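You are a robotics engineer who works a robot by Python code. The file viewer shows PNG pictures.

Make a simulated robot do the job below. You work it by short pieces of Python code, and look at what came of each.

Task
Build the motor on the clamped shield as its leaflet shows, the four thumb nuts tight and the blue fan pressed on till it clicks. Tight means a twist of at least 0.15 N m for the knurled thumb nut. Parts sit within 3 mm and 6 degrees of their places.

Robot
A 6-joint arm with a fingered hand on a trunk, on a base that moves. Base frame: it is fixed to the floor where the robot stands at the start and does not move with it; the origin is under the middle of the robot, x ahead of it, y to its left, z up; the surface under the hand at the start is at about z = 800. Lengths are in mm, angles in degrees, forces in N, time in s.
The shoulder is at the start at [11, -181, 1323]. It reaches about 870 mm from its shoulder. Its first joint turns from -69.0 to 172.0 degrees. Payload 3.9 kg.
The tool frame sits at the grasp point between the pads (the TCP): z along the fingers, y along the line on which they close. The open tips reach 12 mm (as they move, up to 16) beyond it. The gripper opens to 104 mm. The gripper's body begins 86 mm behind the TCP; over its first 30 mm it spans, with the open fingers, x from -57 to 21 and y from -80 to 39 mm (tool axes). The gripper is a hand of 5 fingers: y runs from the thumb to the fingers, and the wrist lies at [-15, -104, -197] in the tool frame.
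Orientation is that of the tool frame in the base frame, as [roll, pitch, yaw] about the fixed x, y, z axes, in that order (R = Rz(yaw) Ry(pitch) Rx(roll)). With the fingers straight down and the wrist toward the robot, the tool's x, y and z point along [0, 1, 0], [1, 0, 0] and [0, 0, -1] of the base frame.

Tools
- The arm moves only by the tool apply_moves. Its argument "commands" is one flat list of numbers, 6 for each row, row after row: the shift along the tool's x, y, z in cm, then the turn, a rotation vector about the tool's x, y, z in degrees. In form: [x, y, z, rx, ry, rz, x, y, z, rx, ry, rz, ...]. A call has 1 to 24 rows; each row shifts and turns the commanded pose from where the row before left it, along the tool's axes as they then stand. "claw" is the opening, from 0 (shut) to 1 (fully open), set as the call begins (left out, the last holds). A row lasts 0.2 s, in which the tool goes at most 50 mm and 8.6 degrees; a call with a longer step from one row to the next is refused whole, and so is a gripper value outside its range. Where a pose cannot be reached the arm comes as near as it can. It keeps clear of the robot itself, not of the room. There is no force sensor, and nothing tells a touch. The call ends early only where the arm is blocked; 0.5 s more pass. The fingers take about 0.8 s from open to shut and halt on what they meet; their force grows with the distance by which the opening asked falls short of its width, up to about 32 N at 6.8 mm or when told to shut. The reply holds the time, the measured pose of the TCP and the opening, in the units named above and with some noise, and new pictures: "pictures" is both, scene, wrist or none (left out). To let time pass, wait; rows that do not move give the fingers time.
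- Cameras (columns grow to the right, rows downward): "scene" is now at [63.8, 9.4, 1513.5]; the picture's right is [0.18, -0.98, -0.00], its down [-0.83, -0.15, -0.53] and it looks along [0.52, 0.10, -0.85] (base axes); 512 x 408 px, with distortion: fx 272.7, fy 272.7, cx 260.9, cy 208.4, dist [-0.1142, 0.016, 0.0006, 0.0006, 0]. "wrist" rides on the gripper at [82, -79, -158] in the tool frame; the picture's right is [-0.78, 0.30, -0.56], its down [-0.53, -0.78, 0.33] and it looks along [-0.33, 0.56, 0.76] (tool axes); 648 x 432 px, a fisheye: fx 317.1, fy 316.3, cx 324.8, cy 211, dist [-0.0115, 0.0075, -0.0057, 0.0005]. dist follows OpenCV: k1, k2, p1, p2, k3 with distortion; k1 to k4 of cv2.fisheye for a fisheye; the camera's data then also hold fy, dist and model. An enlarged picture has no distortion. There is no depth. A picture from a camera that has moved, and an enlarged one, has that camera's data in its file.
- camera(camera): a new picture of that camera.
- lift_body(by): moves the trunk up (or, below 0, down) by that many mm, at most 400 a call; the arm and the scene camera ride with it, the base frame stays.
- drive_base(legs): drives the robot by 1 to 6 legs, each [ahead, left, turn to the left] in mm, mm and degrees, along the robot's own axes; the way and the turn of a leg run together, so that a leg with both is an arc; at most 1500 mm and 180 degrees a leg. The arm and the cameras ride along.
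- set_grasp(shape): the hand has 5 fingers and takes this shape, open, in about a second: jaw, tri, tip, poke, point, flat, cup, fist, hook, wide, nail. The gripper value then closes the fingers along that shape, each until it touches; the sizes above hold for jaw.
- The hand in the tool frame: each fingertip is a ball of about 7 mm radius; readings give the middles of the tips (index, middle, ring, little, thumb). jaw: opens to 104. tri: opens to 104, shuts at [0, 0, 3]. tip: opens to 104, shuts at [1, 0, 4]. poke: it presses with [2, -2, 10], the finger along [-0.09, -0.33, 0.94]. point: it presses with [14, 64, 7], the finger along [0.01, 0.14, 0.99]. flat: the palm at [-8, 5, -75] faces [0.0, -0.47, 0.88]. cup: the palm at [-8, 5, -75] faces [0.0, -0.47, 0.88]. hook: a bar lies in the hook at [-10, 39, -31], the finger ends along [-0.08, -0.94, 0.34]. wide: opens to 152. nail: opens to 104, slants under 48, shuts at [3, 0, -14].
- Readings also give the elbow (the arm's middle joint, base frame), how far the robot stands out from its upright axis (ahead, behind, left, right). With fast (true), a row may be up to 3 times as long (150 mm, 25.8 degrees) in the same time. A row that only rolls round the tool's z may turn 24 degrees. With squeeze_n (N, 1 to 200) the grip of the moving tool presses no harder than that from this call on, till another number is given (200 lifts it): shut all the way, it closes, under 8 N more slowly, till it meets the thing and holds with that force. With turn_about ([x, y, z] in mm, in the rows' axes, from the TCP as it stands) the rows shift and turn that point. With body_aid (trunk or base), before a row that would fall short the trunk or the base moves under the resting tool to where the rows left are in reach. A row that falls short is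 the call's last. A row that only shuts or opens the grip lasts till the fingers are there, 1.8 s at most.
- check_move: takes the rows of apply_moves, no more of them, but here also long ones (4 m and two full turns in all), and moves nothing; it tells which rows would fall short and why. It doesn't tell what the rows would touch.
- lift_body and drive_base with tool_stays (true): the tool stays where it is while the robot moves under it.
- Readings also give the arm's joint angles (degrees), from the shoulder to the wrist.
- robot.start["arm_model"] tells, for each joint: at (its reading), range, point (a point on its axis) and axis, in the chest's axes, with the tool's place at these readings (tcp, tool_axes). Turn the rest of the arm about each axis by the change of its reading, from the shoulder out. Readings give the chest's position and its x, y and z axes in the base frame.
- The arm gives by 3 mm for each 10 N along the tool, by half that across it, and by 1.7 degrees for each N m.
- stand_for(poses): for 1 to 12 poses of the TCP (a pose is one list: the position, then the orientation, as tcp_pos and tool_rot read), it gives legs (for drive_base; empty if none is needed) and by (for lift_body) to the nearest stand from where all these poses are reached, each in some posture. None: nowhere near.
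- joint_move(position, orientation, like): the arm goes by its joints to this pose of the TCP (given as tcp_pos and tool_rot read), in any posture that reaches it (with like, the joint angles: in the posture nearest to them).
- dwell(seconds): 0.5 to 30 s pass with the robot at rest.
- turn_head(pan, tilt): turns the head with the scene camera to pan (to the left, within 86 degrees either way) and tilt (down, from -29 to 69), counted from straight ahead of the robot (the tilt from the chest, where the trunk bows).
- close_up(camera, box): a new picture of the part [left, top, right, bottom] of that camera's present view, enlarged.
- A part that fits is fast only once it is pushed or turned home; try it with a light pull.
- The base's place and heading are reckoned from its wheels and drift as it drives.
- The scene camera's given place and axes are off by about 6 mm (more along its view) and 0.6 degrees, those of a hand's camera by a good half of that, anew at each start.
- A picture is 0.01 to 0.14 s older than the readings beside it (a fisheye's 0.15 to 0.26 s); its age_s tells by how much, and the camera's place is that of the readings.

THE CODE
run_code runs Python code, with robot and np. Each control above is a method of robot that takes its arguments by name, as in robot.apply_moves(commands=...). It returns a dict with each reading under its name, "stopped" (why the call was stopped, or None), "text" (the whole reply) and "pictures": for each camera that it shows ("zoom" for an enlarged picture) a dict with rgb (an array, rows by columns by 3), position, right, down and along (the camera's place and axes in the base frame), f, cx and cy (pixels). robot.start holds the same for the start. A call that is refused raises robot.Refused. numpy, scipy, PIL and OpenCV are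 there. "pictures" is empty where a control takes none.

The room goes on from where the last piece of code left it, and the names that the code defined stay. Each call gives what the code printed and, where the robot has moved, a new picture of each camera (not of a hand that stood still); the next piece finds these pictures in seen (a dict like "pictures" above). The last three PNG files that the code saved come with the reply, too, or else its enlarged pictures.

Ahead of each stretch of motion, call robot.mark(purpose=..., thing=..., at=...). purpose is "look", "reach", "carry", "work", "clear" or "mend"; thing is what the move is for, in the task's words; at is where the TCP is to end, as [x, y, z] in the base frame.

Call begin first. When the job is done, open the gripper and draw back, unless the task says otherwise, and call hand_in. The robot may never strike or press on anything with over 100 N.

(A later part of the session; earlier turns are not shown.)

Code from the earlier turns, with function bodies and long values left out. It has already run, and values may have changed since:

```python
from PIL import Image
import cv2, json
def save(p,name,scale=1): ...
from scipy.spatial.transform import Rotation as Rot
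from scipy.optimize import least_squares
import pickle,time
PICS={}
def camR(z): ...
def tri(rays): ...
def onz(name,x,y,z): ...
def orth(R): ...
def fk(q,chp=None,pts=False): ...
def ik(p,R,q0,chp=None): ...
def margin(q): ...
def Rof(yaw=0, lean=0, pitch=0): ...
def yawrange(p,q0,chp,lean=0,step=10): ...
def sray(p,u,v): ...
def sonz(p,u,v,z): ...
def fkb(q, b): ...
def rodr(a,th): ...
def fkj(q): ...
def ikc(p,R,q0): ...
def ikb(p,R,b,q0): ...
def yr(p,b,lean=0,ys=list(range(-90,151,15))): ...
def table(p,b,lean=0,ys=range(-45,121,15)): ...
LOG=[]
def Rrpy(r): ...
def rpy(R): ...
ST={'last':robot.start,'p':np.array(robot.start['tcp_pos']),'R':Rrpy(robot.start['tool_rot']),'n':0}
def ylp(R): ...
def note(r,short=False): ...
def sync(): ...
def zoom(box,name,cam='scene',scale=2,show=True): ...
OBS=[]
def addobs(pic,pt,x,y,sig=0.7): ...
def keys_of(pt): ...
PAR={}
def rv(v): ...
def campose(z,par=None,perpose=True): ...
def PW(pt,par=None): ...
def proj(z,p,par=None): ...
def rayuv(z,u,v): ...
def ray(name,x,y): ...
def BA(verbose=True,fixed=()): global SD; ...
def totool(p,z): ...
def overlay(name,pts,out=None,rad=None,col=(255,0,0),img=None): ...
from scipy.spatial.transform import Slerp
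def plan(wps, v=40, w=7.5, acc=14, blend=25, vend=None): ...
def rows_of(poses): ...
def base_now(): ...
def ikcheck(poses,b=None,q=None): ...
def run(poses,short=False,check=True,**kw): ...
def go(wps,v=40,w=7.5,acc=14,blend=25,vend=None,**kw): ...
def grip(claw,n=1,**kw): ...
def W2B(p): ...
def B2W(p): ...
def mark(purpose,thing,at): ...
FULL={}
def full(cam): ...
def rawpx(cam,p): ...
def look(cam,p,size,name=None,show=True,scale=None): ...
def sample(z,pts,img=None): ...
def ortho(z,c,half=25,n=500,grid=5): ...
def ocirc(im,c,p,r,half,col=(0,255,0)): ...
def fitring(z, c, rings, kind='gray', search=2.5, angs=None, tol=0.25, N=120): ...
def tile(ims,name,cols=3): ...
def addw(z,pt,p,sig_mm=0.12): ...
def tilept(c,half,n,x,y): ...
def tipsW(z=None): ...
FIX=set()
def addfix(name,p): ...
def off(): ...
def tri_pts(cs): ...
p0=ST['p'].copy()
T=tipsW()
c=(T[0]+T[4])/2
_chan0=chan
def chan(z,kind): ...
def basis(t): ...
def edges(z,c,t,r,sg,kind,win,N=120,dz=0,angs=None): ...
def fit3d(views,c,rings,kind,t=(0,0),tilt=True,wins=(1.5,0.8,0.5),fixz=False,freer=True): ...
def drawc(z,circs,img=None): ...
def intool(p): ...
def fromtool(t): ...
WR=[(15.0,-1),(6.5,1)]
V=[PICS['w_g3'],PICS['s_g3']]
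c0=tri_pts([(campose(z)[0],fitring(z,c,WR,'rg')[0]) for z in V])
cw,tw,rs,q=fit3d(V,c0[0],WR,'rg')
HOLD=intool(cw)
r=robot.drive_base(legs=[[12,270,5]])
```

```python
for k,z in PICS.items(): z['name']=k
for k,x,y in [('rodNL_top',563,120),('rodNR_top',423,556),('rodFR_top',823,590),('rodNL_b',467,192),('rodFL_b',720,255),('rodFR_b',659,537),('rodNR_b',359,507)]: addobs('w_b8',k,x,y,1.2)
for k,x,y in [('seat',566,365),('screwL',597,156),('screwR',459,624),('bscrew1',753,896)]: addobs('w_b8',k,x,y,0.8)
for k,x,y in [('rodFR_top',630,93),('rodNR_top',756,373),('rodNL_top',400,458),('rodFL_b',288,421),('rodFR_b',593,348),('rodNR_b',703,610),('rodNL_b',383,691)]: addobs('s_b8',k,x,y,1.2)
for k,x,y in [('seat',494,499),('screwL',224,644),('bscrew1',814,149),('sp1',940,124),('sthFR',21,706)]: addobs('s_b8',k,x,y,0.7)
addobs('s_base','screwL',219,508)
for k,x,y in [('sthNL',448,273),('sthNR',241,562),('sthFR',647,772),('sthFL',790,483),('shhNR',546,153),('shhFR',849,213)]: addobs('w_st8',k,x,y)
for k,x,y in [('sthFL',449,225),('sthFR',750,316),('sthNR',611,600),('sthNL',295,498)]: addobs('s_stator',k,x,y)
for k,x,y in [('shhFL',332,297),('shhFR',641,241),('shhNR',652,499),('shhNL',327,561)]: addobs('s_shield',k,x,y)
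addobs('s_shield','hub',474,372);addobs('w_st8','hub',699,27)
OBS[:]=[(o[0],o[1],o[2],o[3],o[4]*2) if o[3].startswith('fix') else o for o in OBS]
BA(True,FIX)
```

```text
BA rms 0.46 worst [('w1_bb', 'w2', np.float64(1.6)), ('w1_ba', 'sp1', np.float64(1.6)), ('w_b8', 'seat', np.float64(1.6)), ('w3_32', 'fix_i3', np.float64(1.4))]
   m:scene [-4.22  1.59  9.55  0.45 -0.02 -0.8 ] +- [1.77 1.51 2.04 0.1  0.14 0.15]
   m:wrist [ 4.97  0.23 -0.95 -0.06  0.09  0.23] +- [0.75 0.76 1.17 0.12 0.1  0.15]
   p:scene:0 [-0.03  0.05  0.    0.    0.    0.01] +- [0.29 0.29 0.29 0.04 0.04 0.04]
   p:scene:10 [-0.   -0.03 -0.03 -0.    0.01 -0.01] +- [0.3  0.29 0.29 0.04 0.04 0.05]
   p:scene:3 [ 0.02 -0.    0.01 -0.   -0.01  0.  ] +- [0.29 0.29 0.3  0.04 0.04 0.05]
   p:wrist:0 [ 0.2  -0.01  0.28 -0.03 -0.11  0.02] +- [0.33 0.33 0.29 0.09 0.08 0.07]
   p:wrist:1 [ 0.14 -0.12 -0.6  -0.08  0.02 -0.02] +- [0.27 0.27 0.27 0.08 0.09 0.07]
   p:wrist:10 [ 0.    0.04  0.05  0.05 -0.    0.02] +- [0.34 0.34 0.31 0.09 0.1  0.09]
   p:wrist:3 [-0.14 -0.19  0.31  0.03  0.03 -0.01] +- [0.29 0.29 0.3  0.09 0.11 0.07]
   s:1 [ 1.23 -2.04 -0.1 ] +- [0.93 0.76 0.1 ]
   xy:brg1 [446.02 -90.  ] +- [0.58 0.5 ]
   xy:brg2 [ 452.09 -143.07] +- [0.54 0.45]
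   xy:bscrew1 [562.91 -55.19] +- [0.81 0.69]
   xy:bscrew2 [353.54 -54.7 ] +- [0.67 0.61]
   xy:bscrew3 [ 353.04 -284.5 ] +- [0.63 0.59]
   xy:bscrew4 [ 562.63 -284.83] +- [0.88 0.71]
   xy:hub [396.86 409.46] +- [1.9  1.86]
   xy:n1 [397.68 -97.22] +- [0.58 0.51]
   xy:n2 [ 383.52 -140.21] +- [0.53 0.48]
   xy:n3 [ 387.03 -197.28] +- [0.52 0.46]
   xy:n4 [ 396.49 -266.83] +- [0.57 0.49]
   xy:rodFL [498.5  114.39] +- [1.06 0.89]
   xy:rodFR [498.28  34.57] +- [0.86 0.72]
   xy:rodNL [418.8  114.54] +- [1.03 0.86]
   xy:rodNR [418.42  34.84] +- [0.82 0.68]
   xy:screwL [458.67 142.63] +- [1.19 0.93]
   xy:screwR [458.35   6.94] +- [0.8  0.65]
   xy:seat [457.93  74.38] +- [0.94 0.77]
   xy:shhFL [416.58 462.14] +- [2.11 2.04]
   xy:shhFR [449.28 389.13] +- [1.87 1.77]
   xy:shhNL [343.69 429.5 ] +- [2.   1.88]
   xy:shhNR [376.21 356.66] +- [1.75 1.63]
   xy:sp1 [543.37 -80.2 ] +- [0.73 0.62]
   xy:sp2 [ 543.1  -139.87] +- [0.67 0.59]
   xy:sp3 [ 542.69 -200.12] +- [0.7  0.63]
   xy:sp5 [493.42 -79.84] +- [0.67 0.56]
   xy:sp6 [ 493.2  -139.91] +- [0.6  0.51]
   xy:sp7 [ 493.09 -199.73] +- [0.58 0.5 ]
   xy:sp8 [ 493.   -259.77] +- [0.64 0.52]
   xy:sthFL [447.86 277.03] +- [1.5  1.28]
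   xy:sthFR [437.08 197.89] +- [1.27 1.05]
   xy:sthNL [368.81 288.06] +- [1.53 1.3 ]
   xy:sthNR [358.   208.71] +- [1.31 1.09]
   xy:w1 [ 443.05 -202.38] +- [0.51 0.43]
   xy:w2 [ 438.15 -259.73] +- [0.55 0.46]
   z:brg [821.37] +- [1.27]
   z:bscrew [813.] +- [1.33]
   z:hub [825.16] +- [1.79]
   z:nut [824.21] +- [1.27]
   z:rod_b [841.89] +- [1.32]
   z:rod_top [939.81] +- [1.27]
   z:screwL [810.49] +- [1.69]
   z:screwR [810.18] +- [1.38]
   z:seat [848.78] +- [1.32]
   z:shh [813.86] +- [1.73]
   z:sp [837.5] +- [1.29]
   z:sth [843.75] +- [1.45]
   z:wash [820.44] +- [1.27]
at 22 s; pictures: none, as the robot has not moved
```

```python
def RW(yaw,lean=0,pitch=0):
    s=PAR.get('s:%d'%ST['stand'],np.zeros(3)); return Rof(yaw-s[2],lean,pitch)
def tcp_for(pw,R,hold): return W2B(pw)-R@np.asarray(hold,float)
seat=PW('seat'); R=RW(73)
mark('carry','red washer',tcp_for(seat+[0,0,10],R,HOLD))
sync()
go([(tcp_for(seat+[0,0,120],R,HOLD),R),(tcp_for(seat+[0,0,32],R,HOLD),R)],v=28,acc=10,vend=6,blend=15)
time.sleep(0.25)
look('wrist',fromtool([0,0,-5]),150,'w_a');look('scene',fromtool([0,0,-35]),200,'s_a')
```

```text
t 23.6 tcp [455.7  77.4 882.1] ylp [73.2  0.1 -0.2] d_cmd [-1.01  0.36 -0.27] [0.22 0.04 0.1 ] w 24.6 stop None
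   q [12.2, 19.5, 0.0, 100.6, 53.7, -93.3, -57.0] tips [[0.0, 18.8, 4.1], [-7.6, -3.3, -56.9], [-25.9, -5.6, -64.1], [-36.4, -6.1, -69.3], [-0.4, -20.8, 3.5]] base [-4.8, 274.0, 4.8] chest [-29.5, 266.9, 1321.8]
   EXTRA ["joints allow a turn about the tool's z of: [70.0, -30.0]"]
at 24 s; pictures: scene, wrist, w_a.png, s_a.png
```

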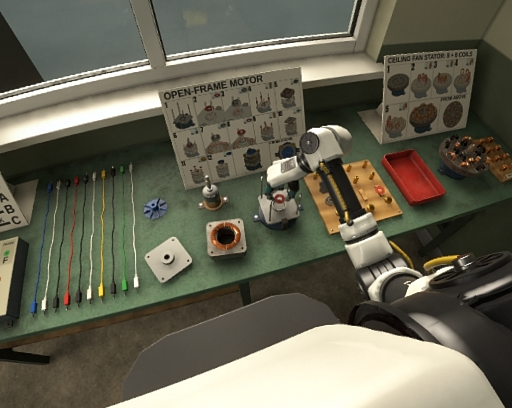

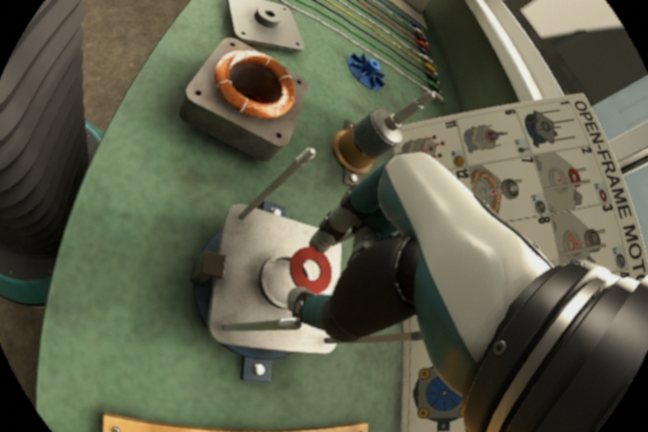

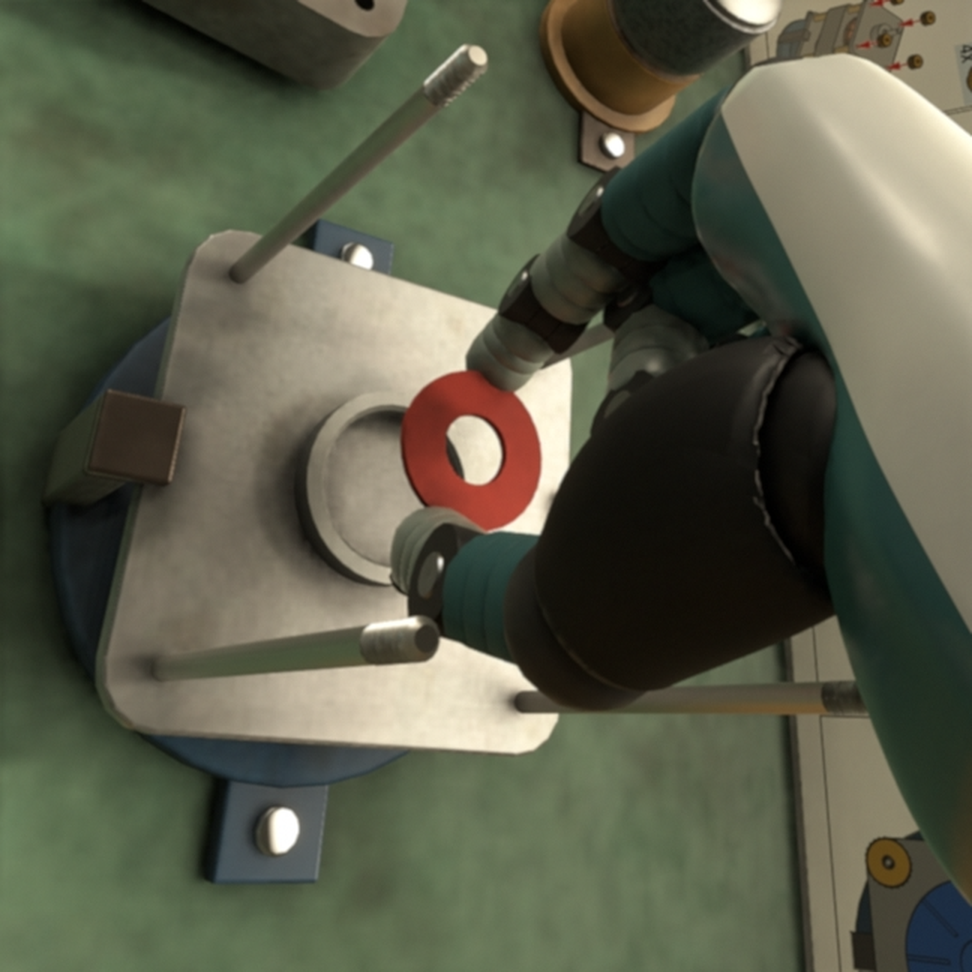

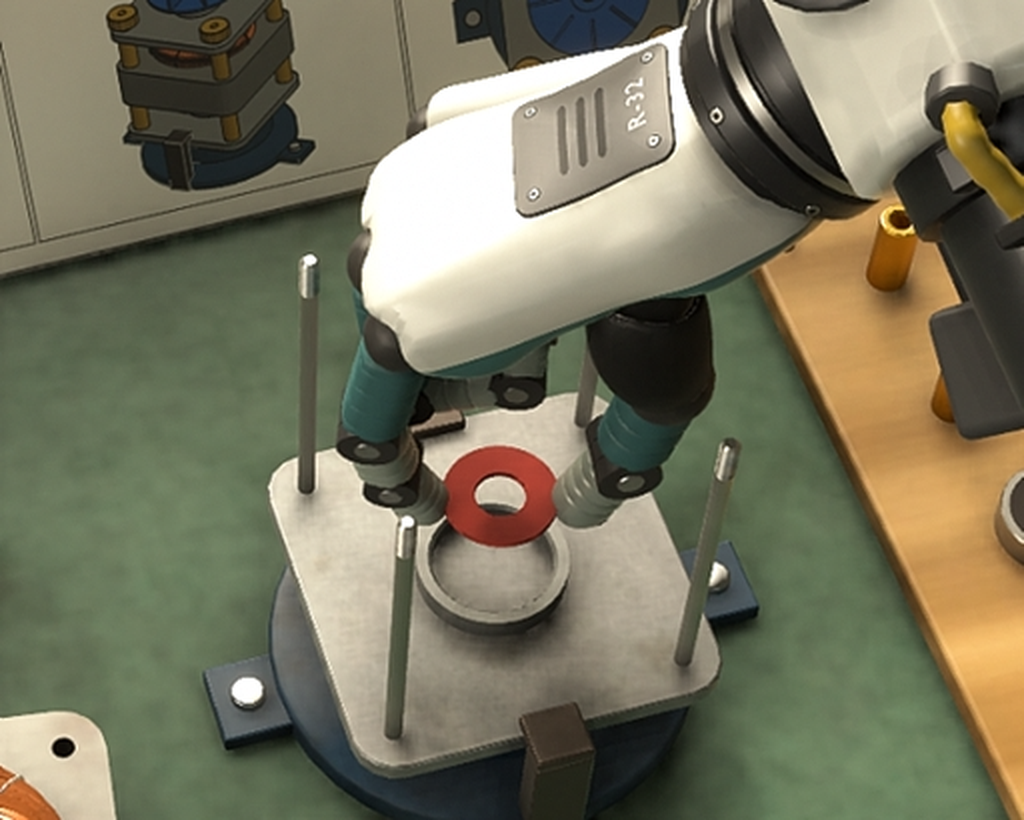

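```python
for k,z in PICS.items(): z['name']=k
for k,x,y in [('rodNL_top',476,56),('rodNR_top',425,639),('rodNL_b',239,273),('rodNR_b',165,667),('rodFR_b',523,702)]: addobs('w_a',k,x,y,1.2)
addobs('w_a','screwR',278,830,1)
for k,x,y in [('rodFL_top',309,260),('rodNR_top',731,444),('rodNL_top',407,521),('rodFL_b',306,487),('rodNR_b',683,659),('rodNL_b',394,733),('screwL',247,691),('sp1',899,221),('sthFR',63,747)]: addobs('s_a',k,x,y,1.0)
BA(False,FIX); print(PW('seat'))
m=seat+[0,0,16]
zw=look('wrist',m,75,show=False);zs=look('scene',m,90,show=False)
cw,tw,rs,q=fit3d([zw,zs],fromtool(HOLD),WR,'rg',t=(-2,-2)); print('washer',cw,tw,rs,q,intool(cw))
cs_,ts,rs2,q=fit3d([zw,zs],PW('seat'),[(19.9,0)],'log',tilt=False,wins=(1,.6,.4)); print('seat',cs_,rs2,q)
tile([drawc(z,[(cw,rs[0],tw),(cw,rs[1],tw),(cs_,rs2[0]),(cs_,17.3),(cs_,16.2,(0,0),(255,255,0))]) for z in(zw,zs)],'t.png',2)
```

```text
BA rms 0.49 worst [('w_a', 'rodNL_top', np.float64(2.1)), ('w1_ba', 'sp1', np.float64(1.8)), ('w1_bb', 'w2', np.float64(1.6)), ('w_b8', 'seat', np.float64(1.5))]
   m:scene [-5.    2.66  7.57  0.51  0.02 -0.83] +- [1.61 1.42 1.87 0.1  0.13 0.14]
   m:wrist [ 5.24 -0.47 -1.68 -0.14  0.07  0.19] +- [0.73 0.71 1.13 0.11 0.09 0.14]
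   s:1 [ 1.24 -0.9  -0.08] +- [0.81 0.62 0.09]
[458.03  75.18 848.09]
washer [456.95  75.77 880.77] [-0.99 -0.43] [15.07  6.69] 0.55 [-0.22 -0.69  1.33]
seat [458.56  75.14 847.84] [20.44] 0.44
at 24 s; pictures: none, as the robot has not moved
```

View /workdir/runs/start0/t.png

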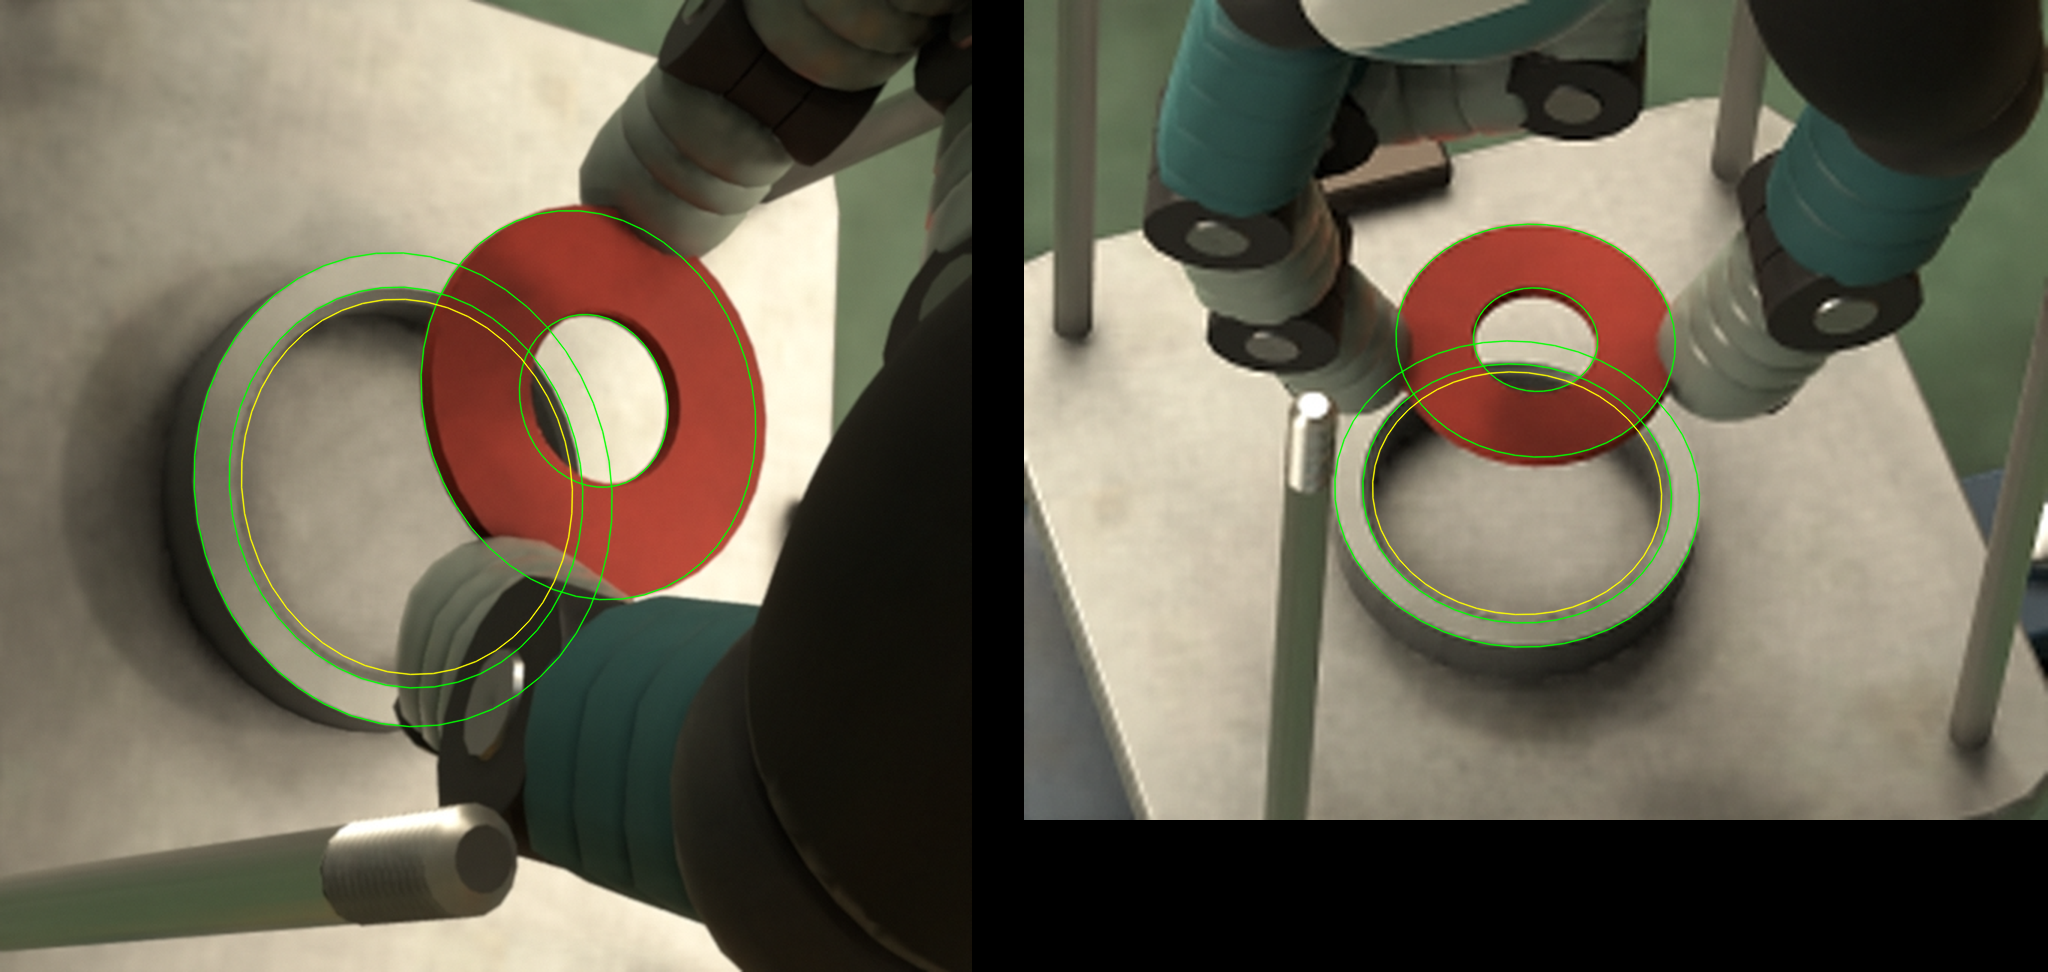

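```python
def edges(z,c,t,r,sg,kind,win,N=120,dz=0,sil=None):
    img=z.setdefault('_ch',{}).get(kind)
    if img is None: img=z['_ch'][kind]=cv2.GaussianBlur(chan(z,kind),(0,0),0.8)
    B=basis(t); th=np.linspace(0,2*np.pi,N,endpoint=False); o=campose(z)[0]
    D=np.cos(th)[:,None]*B[:,0]+np.sin(th)[:,None]*B[:,1]; h=np.full(N,float(dz)); keep=np.ones(N,bool)
    if sil is not None:
        v=(o-c)/np.linalg.norm((o-c)[:2]); facing=D@v
        if sil=='near': keep=facing>0.1
        elif sil=='far': keep=facing<-0.1
        else: h=h-abs(sil)*(np.sign(sil)*facing>0)
    cc=c+h[:,None]*B[:,2]
    rr=r+np.arange(-win,win+.001,0.05); G=sample(z,cc+D*(rr[:,None,None]+.15),img)-sample(z,cc+D*(rr[:,None,None]-.15),img)
    G=np.abs(G) if sg==0 else sg*G
    k=G.argmax(0);gm=G.max(0); ok=keep&(k>0)&(k<len(rr)-1)&(gm>0.3*np.percentile(gm[keep],75))&(gm>0)
    d=(cc+D*rr[k][:,None])[ok]-o
    return o,d/np.linalg.norm(d,axis=1)[:,None],h[ok],keep.sum()
def fit3d(views,c,rings,kind,t=(0,0),tilt=True,wins=(1.5,0.8,0.5),fixz=False,freer=True):
    # ring = (r, sign, dz, sil, kind)
    rings=[tuple(rg)+(0,None,kind)[len(rg)-2:] for rg in rings]
    x=np.r_[c,t,[r[0] for r in rings]].astype(float); x0=x.copy()
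    for win in wins:
        E=[(j,)+edges(z,x[:3],x[3:5],x[5+j],rg[1],rg[4],win,dz=rg[2],sil=rg[3]) for z in views for j,rg in enumerate(rings)]
        def f(x):
            n=basis(x[3:5])[:,2]; out=[]
            for j,o,d,h,_ in E:
                cc=x[:3]+h[:,None]*n
                p=o+d*(((cc-o)@n)/(d@n))[:,None]; out.append(np.linalg.norm(p-cc,axis=1)-x[5+j])
            return np.concatenate(out)
        def g(x): return np.r_[f(x),np.repeat((x[3:5]-x0[3:5])*(0.001 if tilt else 0.3),1 if tilt else 200),np.repeat((x[5:]-x0[5:])*(0.02 if freer else 1),1 if freer else 100),np.repeat((x[2]-x0[2])*(1 if fixz else 0.001),200 if fixz else 1)]
        x=least_squares(g,x,loss='cauchy',f_scale=0.12).x
    return x[:3],x[3:5],x[5:],round(float((np.abs(f(x))<0.2).sum()/sum(e[4] for e in E)),2)
def pair(zs,circs,name='t.png',n=690):
    ims=[]
    for z in zs:
        z=dict(z); z['scale']=n/z['rgb'].shape[0]; im=drawc(z,circs); m=(im.shape[1]-n)//2; ims.append(im[:,max(m,0):max(m,0)+n])
    tile(ims,name,2)
WR=[(15.0,-1,0,1.5),(6.5,1,0,-1.5)]
cw,tw,rs,q=fit3d([zw,zs],fromtool(HOLD),WR,'red',t=(-2,-2)); print('washer',cw,tw,rs,q,intool(cw))
pair([zw,zs],[(cw,rs[0],tw),(cw,rs[1],tw)])
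```

```text
washer [457.21  75.63 880.36] [-0.22 -0.04] [15.12  6.69] 0.49 [-0.51 -0.75  1.73]
at 24 s; pictures: t.png
```

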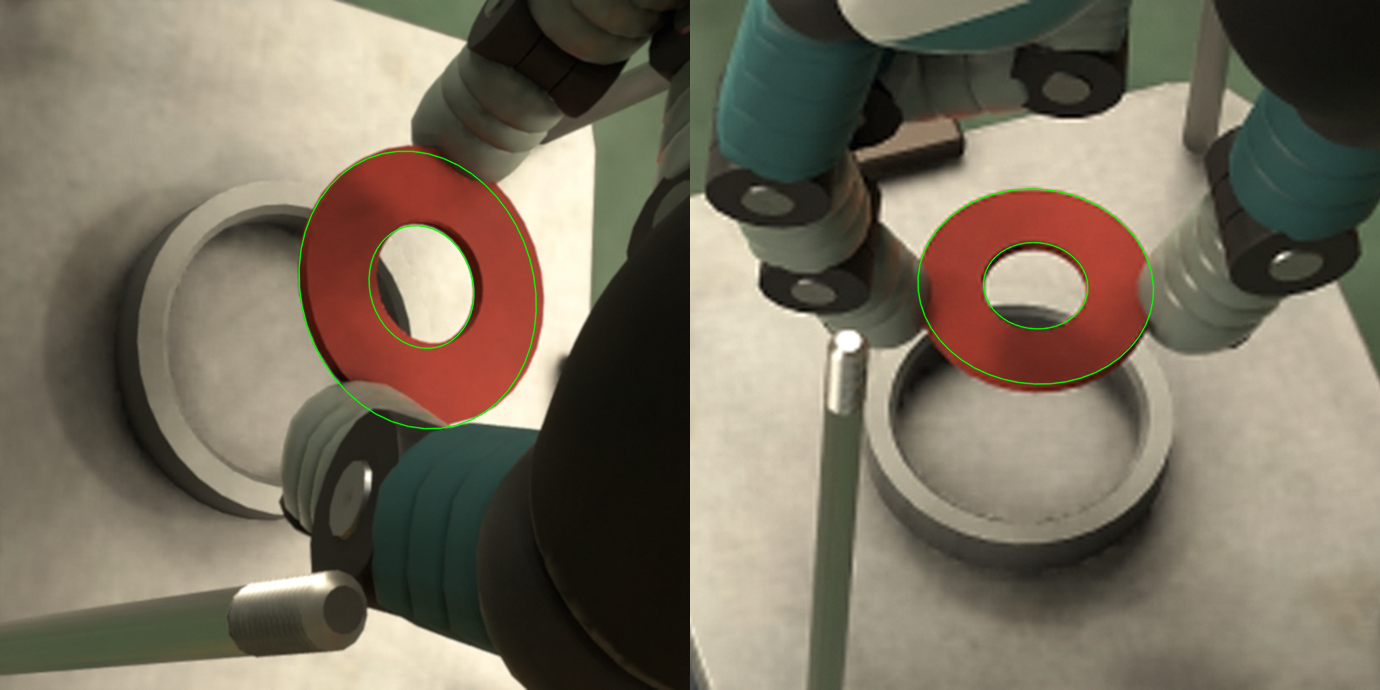

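```python
OBS[:]=[o for o in OBS if o[3]!='seat' or o[0] in('w_b8',)]
SEAT=cs_.copy()
def settle(poses):
    # soften the last step so that the late wrist picture shows the final pose
    (p1,R1)=poses[-1]; p0,R0_=(poses[-2] if len(poses)>1 else (ST['p'],ST['R']))
    mid=Slerp([0,1],Rot.from_matrix([R0_,R1]))([0.85]).as_matrix()[0]
    return poses[:-1]+[(p0+0.85*(p1-p0),mid),(p1,R1),(p1,R1)]
def gos(wps,v=40,w=7.5,acc=14,blend=25,vend=None,**kw): return run(settle(plan(wps,v,w,acc,blend,vend)),**kw)
def nudge(d,R=None,v=12,**kw): return gos([(ST['p']+np.asarray(d,float),R)],v=v,acc=6,vend=4,**kw)
nudge([1.4,-0.5,-22.6],short=True)
m=SEAT+[0,0,5]
zw=look('wrist',m,70,show=False);zs=look('scene',m,90,show=False)
cw,tw,rs,q=fit3d([zw,zs],fromtool([-.3,-.7,1.3]),WR,'red',t=(0,0)); print('washer',cw,tw,rs,q,intool(cw))
c2,ts,rs2,q=fit3d([zw,zs],SEAT,[(20.4,0)],'log',tilt=False,wins=(1,.6,.4),freer=False); print('seat',c2,rs2,q)
pair([zw,zs],[(cw,rs[0],tw),(cw,rs[1],tw),(c2,20.4)])
```

```text
t 24.9 tcp [459.2  77.2 858.3] ylp [73.2  0.  -0.2] d_cmd [ 1.09  0.66 -1.47] [ 0.19 -0.06  0.1 ] w 23.1 stop None
   EXTRA ["joints allow a turn about the tool's z of: [70.0, -40.0]"]
washer [461.09  75.36 856.99] [-0.46 -1.54] [15.16  6.38] 0.52 [-0.89 -0.7   1.31]
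seat [459.17  75.6  847.49] [20.41] 0.26
at 25 s; pictures: scene, wrist, t.png
```

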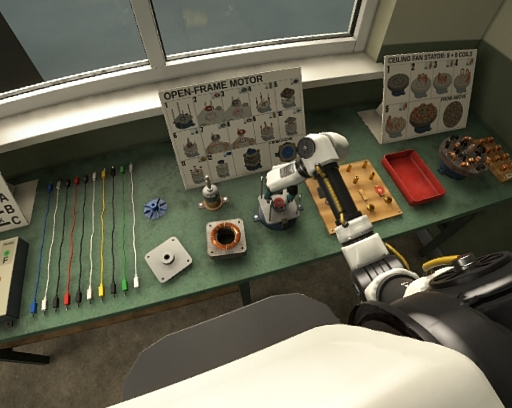

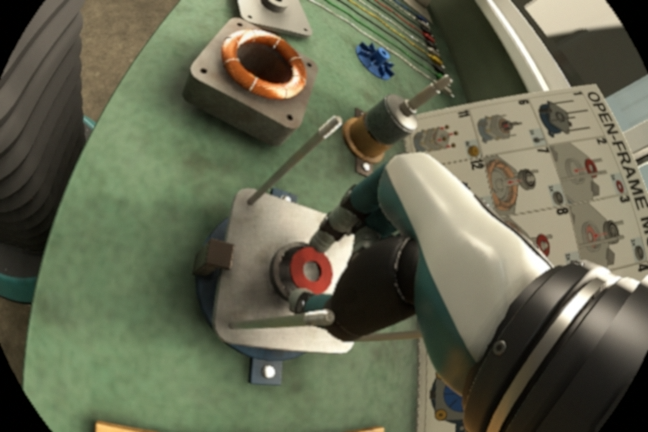

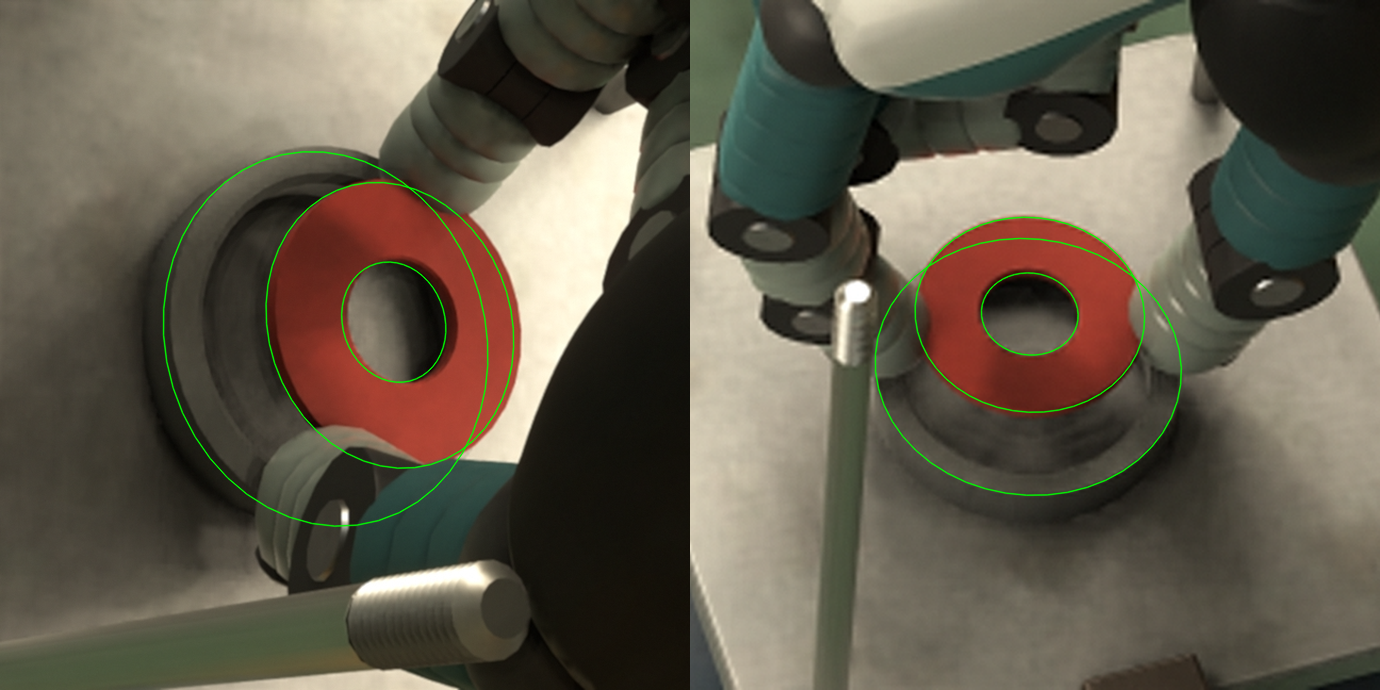

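```python
print(ST['last']['joint angles'],ST['last']['fingertips'],ST['last']['chest position'])
nudge([-1.8,0.2,0.3])
zw=look('wrist',m,70,show=False);zs=look('scene',m,90,show=False)
cw,tw,rs,q=fit3d([zw,zs],fromtool([-.3,-.7,1.3]),WR,'red',t=(0,0)); print('washer',cw,tw,rs,q,intool(cw))
for z in (zw,zs):
    a=fit3d([z],np.r_[cw],WR,'red',t=tw,tilt=False,fixz=True); b=fit3d([z],SEAT,[(20.4,0),(17.3,0)],'log',tilt=False,fixz=True,freer=False,wins=(1.2,.6,.4)); print(a,b,a[0]-b[0])
pair([zw,zs],[(cw,rs[0],tw),(cw,rs[1],tw),(SEAT,20.4),(SEAT,17.3)])
```

```text
[12.3, 18.3, 0.0, 96.5, 52.3, -91.0, -60.4] [[0.0, 18.8, 4.1], [-7.6, -3.3, -56.9], [-25.4, -5.6, -64.7], [-36.4, -6.1, -69.3], [-0.7, -20.7, 3.0]] [-29.5, 266.9, 1321.8]
t 25.6 tcp [456.4  77.9 858.2] ylp [73.3  0.  -0.2] d_cmd [ 0.09  1.16 -1.87] [ 0.19 -0.06  0.2 ] w 24.1 stop None
   q [11.8, 18.4, 0.0, 97.0, 52.4, -90.9, -60.3] tips [[0.0, 18.8, 4.1], [-7.6, -3.3, -56.9], [-25.4, -5.6, -64.7], [-36.4, -6.1, -69.3], [0.2, -20.9, 3.3]] base [-4.8, 274.0, 4.8] chest [-29.6, 266.9, 1321.8]
   EXTRA ["joints allow a turn about the tool's z of: [70.0, -40.0]"]
washer [457.59  75.87 857.33] [-0.21 -0.09] [15.29  6.57] 0.84 [-0.27 -1.09  0.86]
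(array([457.55,  75.87, 857.33]), array([-0.21, -0.08]), array([15.29,  6.59]), 0.89) (array([459.3 ,  75.27, 847.84]), array([-0.,  0.]), array([20.4, 17.3]), 0.22) [-1.75  0.6   9.49]
(array([457.67,  75.88, 857.33]), array([-0.21, -0.09]), array([15.28,  6.56]), 0.84) (array([459.02,  75.68, 847.84]), array([ 0.  , -0.01]), array([20.41, 17.3 ]), 0.33) [-1.35  0.2   9.49]
at 26 s; pictures: scene, wrist, t.png
```

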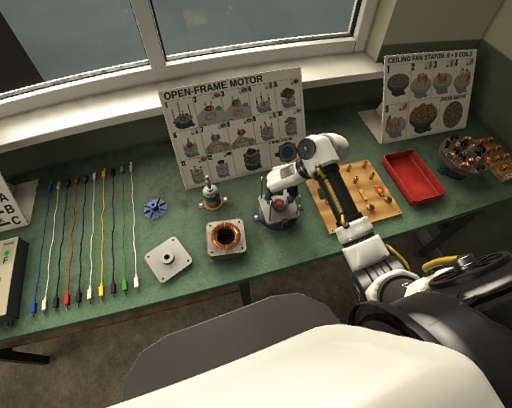

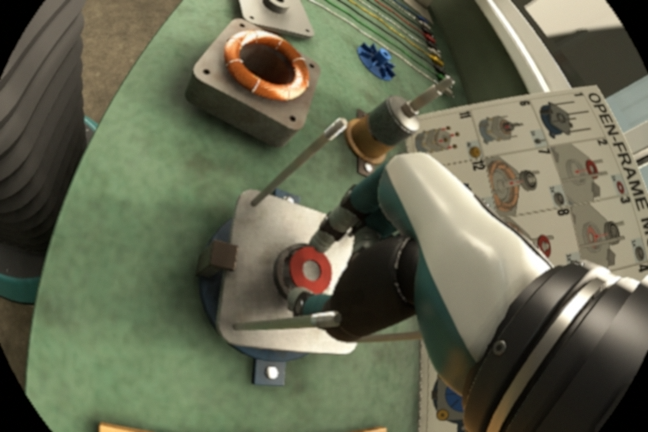

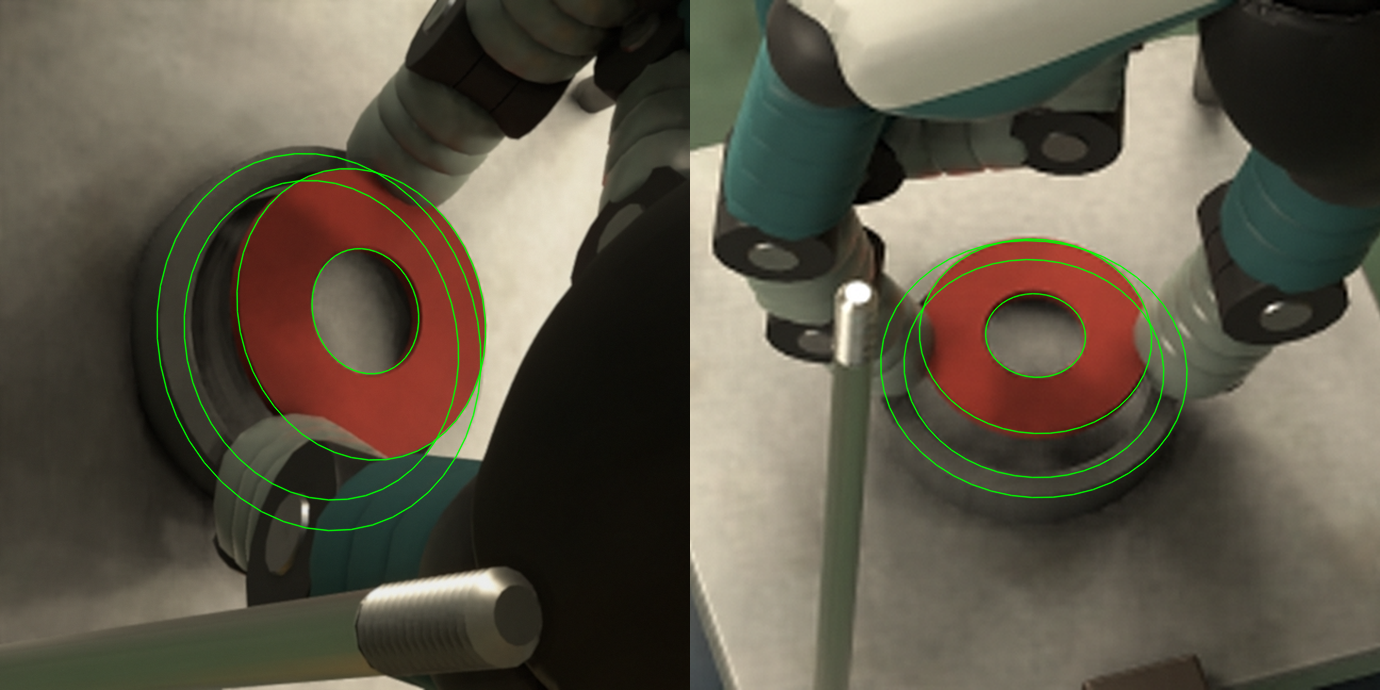

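```python
run([(ST['p']+[0.7,-0.3,0],ST['R'])]*1)
zw=look('wrist',m,70,show=False);zs=look('scene',m,90,show=False)
cw,tw,rs,q=fit3d([zw,zs],fromtool([-.3,-.9,1.0]),WR,'red',t=(0,0)); print('washer',cw,tw,rs,q,intool(cw))
for z in (zw,zs):
    a=fit3d([z],np.r_[cw],WR,'red',t=tw,tilt=False,fixz=True); b=fit3d([z],SEAT,[(20.4,0),(17.3,0)],'log',tilt=False,fixz=True,freer=False,wins=(1.2,.6,.4)); print(a,b,a[0]-b[0])
pair([zw,zs],[(cw,rs[0],tw),(cw,rs[1],tw),(SEAT,20.4),(SEAT,17.3)])
```

```text
t 26.1 tcp [456.6  75.8 858.9] ylp [73.3  0.  -0.2] d_cmd [-0.41 -0.64 -1.17] [ 0.19 -0.06  0.2 ] w 24.1 stop None
   q [11.9, 18.5, 0.0, 96.9, 52.5, -90.9, -60.3] tips [[0.0, 18.8, 4.1], [-7.6, -3.3, -56.9], [-25.4, -5.6, -64.7], [-36.4, -6.1, -69.3], [0.2, -20.9, 3.3]] base [-4.8, 274.0, 4.8] chest [-29.6, 266.9, 1321.8]
   EXTRA ["joints allow a turn about the tool's z of: [70.0, -40.0]"]
washer [458.78  74.94 857.01] [ 0.09 -0.4 ] [15.31  6.57] 0.87 [-0.89  0.31  1.89]
(array([458.79,  74.93, 857.01]), array([ 0.09, -0.39]), array([15.35,  6.61]), 0.88) (array([459.6 ,  75.06, 847.84]), array([ 0.01, -0.  ]), array([20.41, 17.3 ]), 0.27) [-0.82 -0.14  9.16]
(array([458.77,  74.94, 857.01]), array([ 0.09, -0.41]), array([15.27,  6.52]), 0.86) (array([459.03,  75.76, 847.84]), array([ 0., -0.]), array([20.41, 17.3 ]), 0.35) [-0.26 -0.82  9.16]
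at 26 s; pictures: scene, wrist, t.png
```

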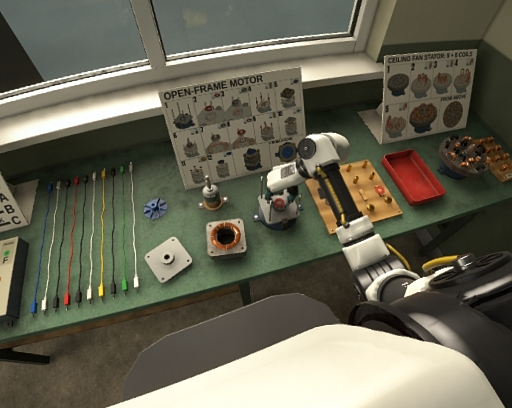

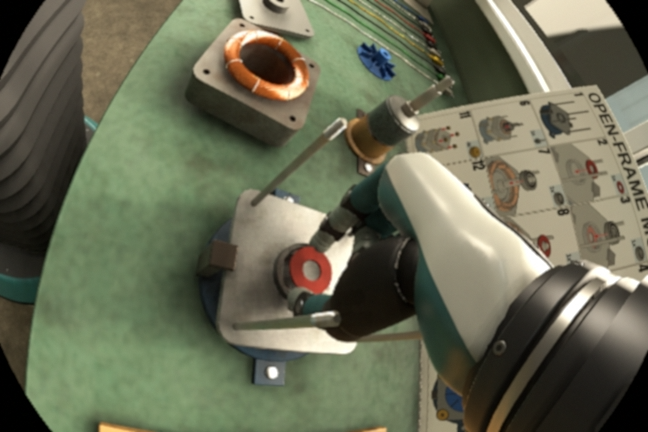

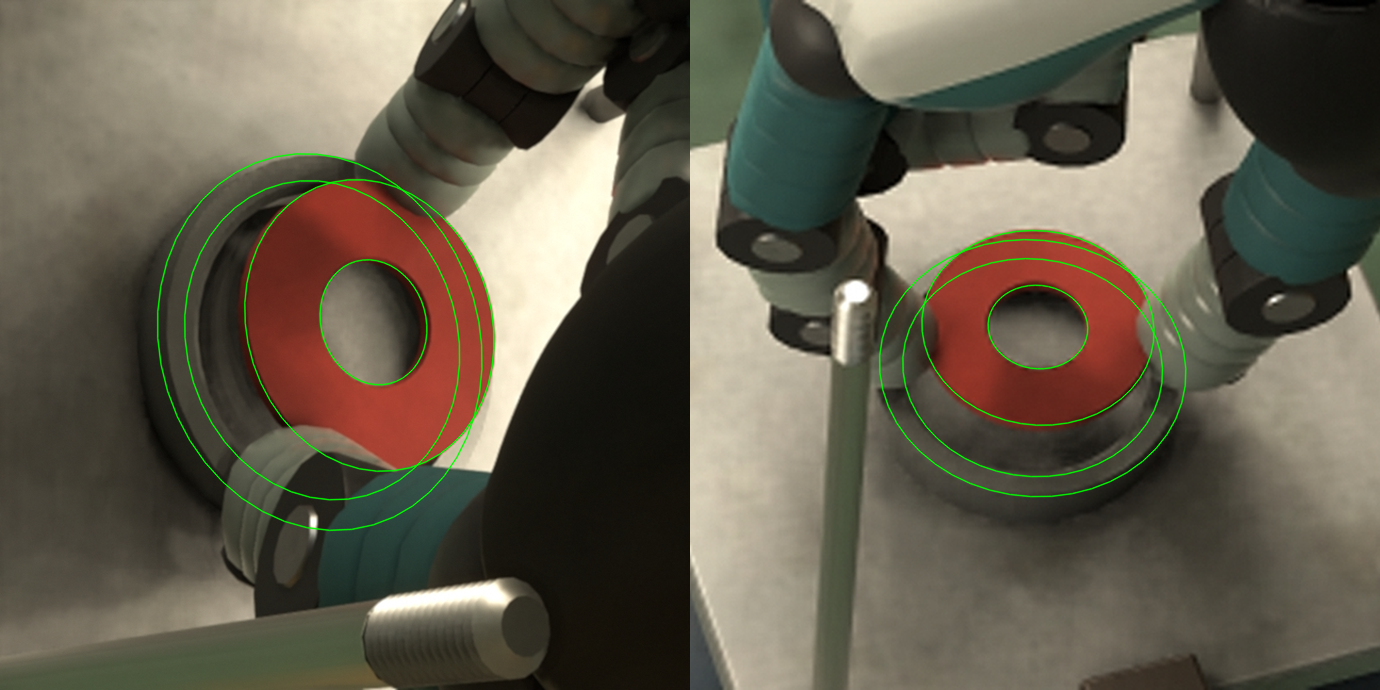

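```python
p0=ST['p'].copy();R=ST['R']
mark('clear','red washer',p0+[0,0,40])
run([(p0,R),(p0,R)]+[(p0+[0,0,h],R) for h in (6,18,32,40)],claw=0.39)
zw=look('wrist',SEAT,70,show=False);zs=look('scene',SEAT,90,show=False)
pair([zw,zs],[(SEAT,20.4)])
for n in range(8,ST['n']+1):
    if ('wrist',n) in FULL:
        z=FULL[('wrist',n)]; r=LOG[n-1]; Rt=Rrpy(r['tool_rot']); print(n,Rt.T@(z['position']-np.array(r['tcp_pos'])),Rt.T@z['along']*100, FULL[('scene',n)]['position'] if ('scene',n) in FULL else '')
```

```text
t 28.3 tcp [456.9  78.  900.1] ylp [73.3 -0.1 -0.2] d_cmd [-0.11  1.56  0.03] [ 0.16 -0.15  0.2 ] w 39.9 stop None
   q [12.8, 20.4, 0.0, 102.9, 54.7, -95.0, -54.8] tips [[0.3, 27.7, 4.1], [-7.9, -3.8, -46.2], [-25.8, -6.7, -55.2], [-37.3, -7.4, -61.8], [0.9, -28.3, 3.2]] base [-4.8, 274.0, 4.8] chest [-29.5, 266.9, 1321.8]
   EXTRA ["joints allow a turn about the tool's z of: [70.0, -30.0]"]
8 [  83.57  -78.79 -159.78] [-33.54  55.82  75.89] [  63.8    9.5 1514. ]
10 [  81.79  -77.51 -158.61] [-33.33  55.52  76.2 ] [  61.5  247.3 1513.6]
11 [  81.43  -78.37 -158.53] [-33.38  55.57  76.15] [  61.2  246.9 1513.6]
12 [  81.72  -78.22 -159.97] [-33.44  55.66  76.04] [  61.1  246.9 1513.6]
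13 [  81.76  -79.1  -159.58] [-33.25  55.74  76.07] [  61.   246.9 1513.6]
14 [  81.98  -78.02 -159.17] [-33.52  55.74  75.97] [  61.1  247.  1513.6]
15 [  82.22  -78.38 -158.22] [-33.48  55.61  76.07] [  61.1  246.9 1513.6]
at 28 s; pictures: scene, wrist, t.png
```

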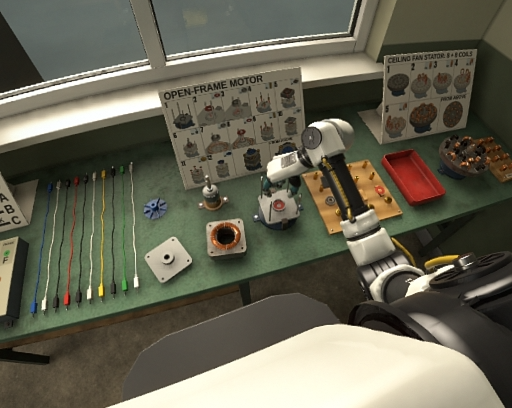

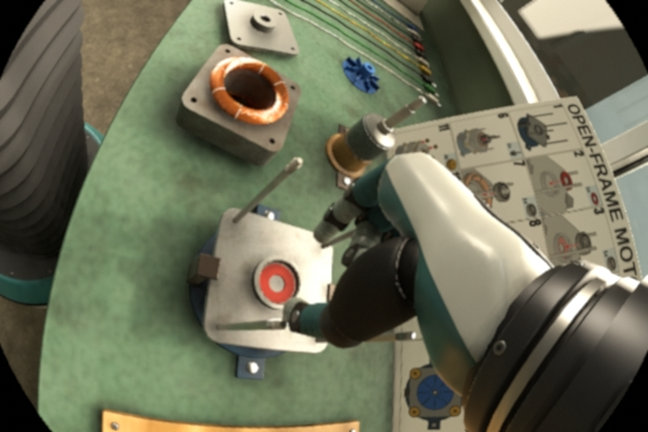

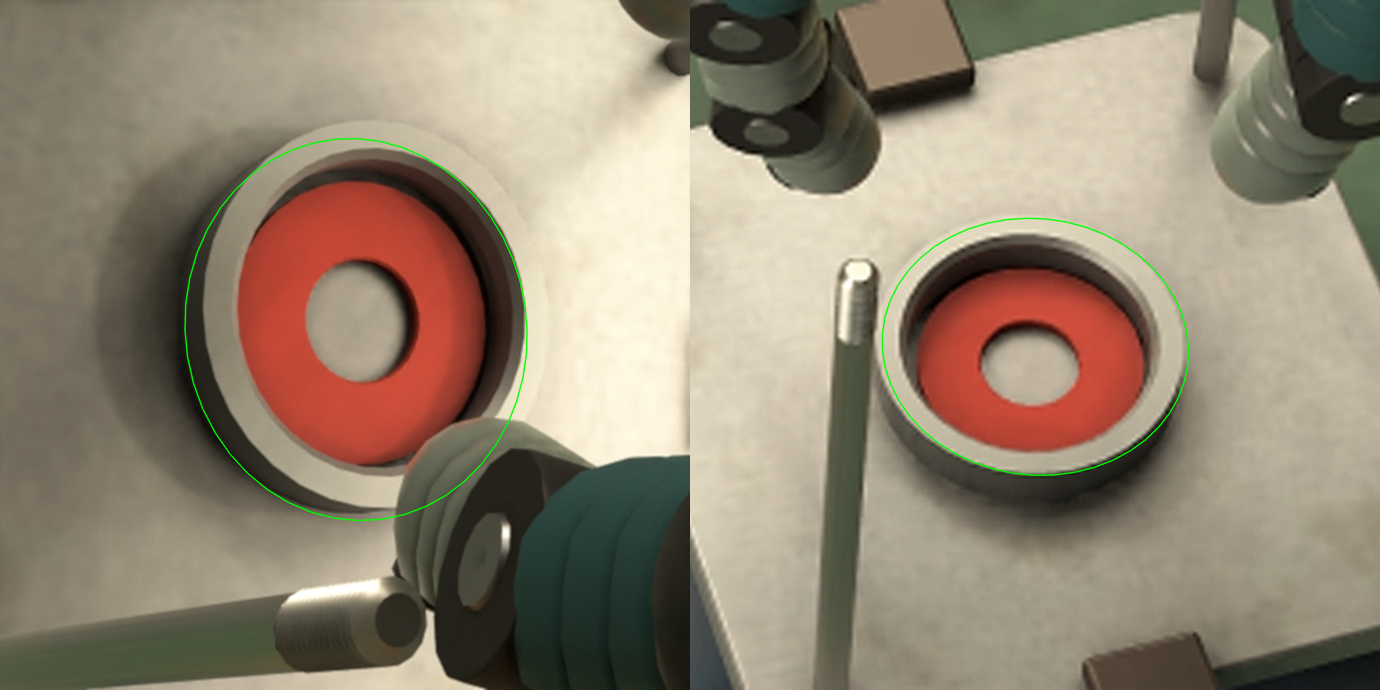

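```python
CS=[]
for (cam,n),z in FULL.items():
    if cam=='wrist':
        r=LOG[n-1]; Rt=Rrpy(r['tool_rot']); CS.append((Rt.T@(z['position']-np.array(r['tcp_pos'])),Rt.T@camR(z)))
def camtool():
    return np.mean([c[0] for c in CS],0),Rot.from_matrix([c[1] for c in CS]).mean().as_matrix()
def tcp_c(z=None):
    z=full('wrist') if z is None else z; t,Rc=CT; Rt=camR(z)@Rc.T; return z['position']-Rt@t,Rt
CT=camtool(); print(CT[0],len(CS))
cmd={11:(456.71,77.04,882.37),12:(458.11,76.54,859.77),13:(456.31,76.74,860.07),14:(457.01,76.44,860.07),15:(457.01,76.44,900.07)}
for n,c in cmd.items():
    p,R=tcp_c(FULL[('wrist',n)]); print(n,p-c,np.degrees(Rot.from_matrix(R@ST['R'].T).as_rotvec()),np.array(LOG[n-1]['tcp_pos'])-c,LOG[n-1]['joint angles'])
```

```text
[  82.    -78.28 -159.26] 8
11 [-0.57 -0.03 -1.09] [0.13 0.05 0.16] [-1.01  0.36 -0.27] [12.2, 19.5, 0.0, 100.6, 53.7, -93.3, -57.0]
12 [ 1.42  0.64 -0.72] [ 0.21 -0.07  0.08] [ 1.09  0.66 -1.47] [12.3, 18.3, 0.0, 96.5, 52.3, -91.0, -60.4]
13 [-0.18  0.6  -1.62] [0.28 0.03 0.23] [ 0.09  1.16 -1.87] [11.8, 18.4, 0.0, 97.0, 52.4, -90.9, -60.3]
14 [-0.15 -0.28 -1.11] [ 0.3  -0.08  0.09] [-0.41 -0.64 -1.17] [11.9, 18.5, 0.0, 96.9, 52.5, -90.9, -60.3]
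15 [-0.3   1.42 -1.01] [ 0.17 -0.15  0.13] [-0.11  1.56  0.03] [12.8, 20.4, 0.0, 102.9, 54.7, -95.0, -54.8]
at 28 s; pictures: none, as the robot has not moved
```

```python
def note(r,short=False):
    ST['last']=r; ST['n']+=1; LOG.append({k:v for k,v in r.items() if k!='pictures'})
    global CT
    z=full('wrist'); Rt=Rrpy(r['tool_rot']); CS.append((Rt.T@(z['position']-np.array(r['tcp_pos'])),Rt.T@camR(z))); CT=camtool()
    p,R=tcp_c(z); ST['pm'],ST['Rm']=p,R; z['tcp']=p
    LOG[-1].update(cmd=ST['p'].copy(),cmdR=ST['R'].copy(),pm=p,Rm=R)
    tp=r['fingertips']
    print('n',ST['n'],'t',r['time'],'tcp',p,'ylp',ylp(R),'err',p-ST['p'],'rd',np.array(r['tcp_pos'])-ST['p'],np.degrees(Rot.from_matrix(R@ST['R'].T).as_rotvec()),'w',r['gripper_width'],'i',tp[0],'t',tp[4],'stop',r['stopped'])
    if not short: print('   q',r['joint angles'],'tips',tp[1:4],'base',r['robot x, y, heading'],'chest',r['chest position'])
    ex=[l for l in r['text'].split('\n') if l.split(':')[0] not in ('time','tcp_pos','tool_rot','gripper_width','shape','fingertips','joint angles','elbow','trunk travel left (down, up)','robot x, y, heading','stands out','chest position','chest axes','head pan, tilt',"joints allow a turn about the tool's z of")]
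    if ex: print('   EXTRA',ex)
    return r
def sync(): ST['p'],ST['R']=ST['pm'].copy(),ST['Rm'].copy()
def intool(p): return ST['Rm'].T@(W2B(p)-ST['pm'])
def fromtool(t): return B2W(ST['pm']+ST['Rm']@np.asarray(t,float))
ST['pm'],ST['Rm']=tcp_c()
BIAS=np.array([0.2,0.4,-1.0])   # measured minus commanded, on average
def cmd_for(pw,R,hold=(0,0,0)): return tcp_for(pw,R,hold)-BIAS
b=PW('brg1'); R=RW(55); p0=ST['p']
mark('reach','bearing',cmd_for(b,R))
gos([(np.r_[p0[:2],972],ST['R']),(cmd_for(b+[0,40,150],R),RW(62)),(cmd_for(b+[0,0,70],R),R),(cmd_for(b+[0,0,24],R),R)],claw=0.43,blend=[14,40,25,0],vend=9)
BR=[(8.9,-1),(13.3,1)]
zw=look('wrist',b,80,show=False);zs=look('scene',b,110,show=False)
for z in(zw,zs): print(fit3d([z],b,BR,'gray',tilt=False,fixz=True),b)
pair([zw,zs],[(b,8.9),(b,13.3)])
```

```text
n 16 t 31.2 tcp [445.12 -88.85 844.77] ylp [54.85 -0.02 -0.04] err [ 0.32  0.45 -1.21] rd [-0.6   0.8  -1.69] [ 0.02 -0.04 -0.22] w 43.5 i [0.9, 29.2, 3.8] t [0.1, -30.0, 2.6] stop None
   q [2.8, 43.4, 0.0, 89.6, 72.9, -69.3, -55.2] tips [[-7.9, -3.8, -46.2], [-25.8, -6.7, -55.2], [-37.3, -7.4, -61.8]] base [-4.8, 274.0, 4.8] chest [-28.1, 266.0, 1323.9]
(array([446.87, -89.08, 820.99]), array([-0.,  0.]), array([ 9.  , 13.49]), 0.9) [446.02 -89.79 820.99]
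(array([446.15, -89.56, 820.99]), array([ 0., -0.]), array([ 8.96, 13.59]), 0.98) [446.02 -89.79 820.99]
at 31 s; pictures: scene, wrist, t.png
```

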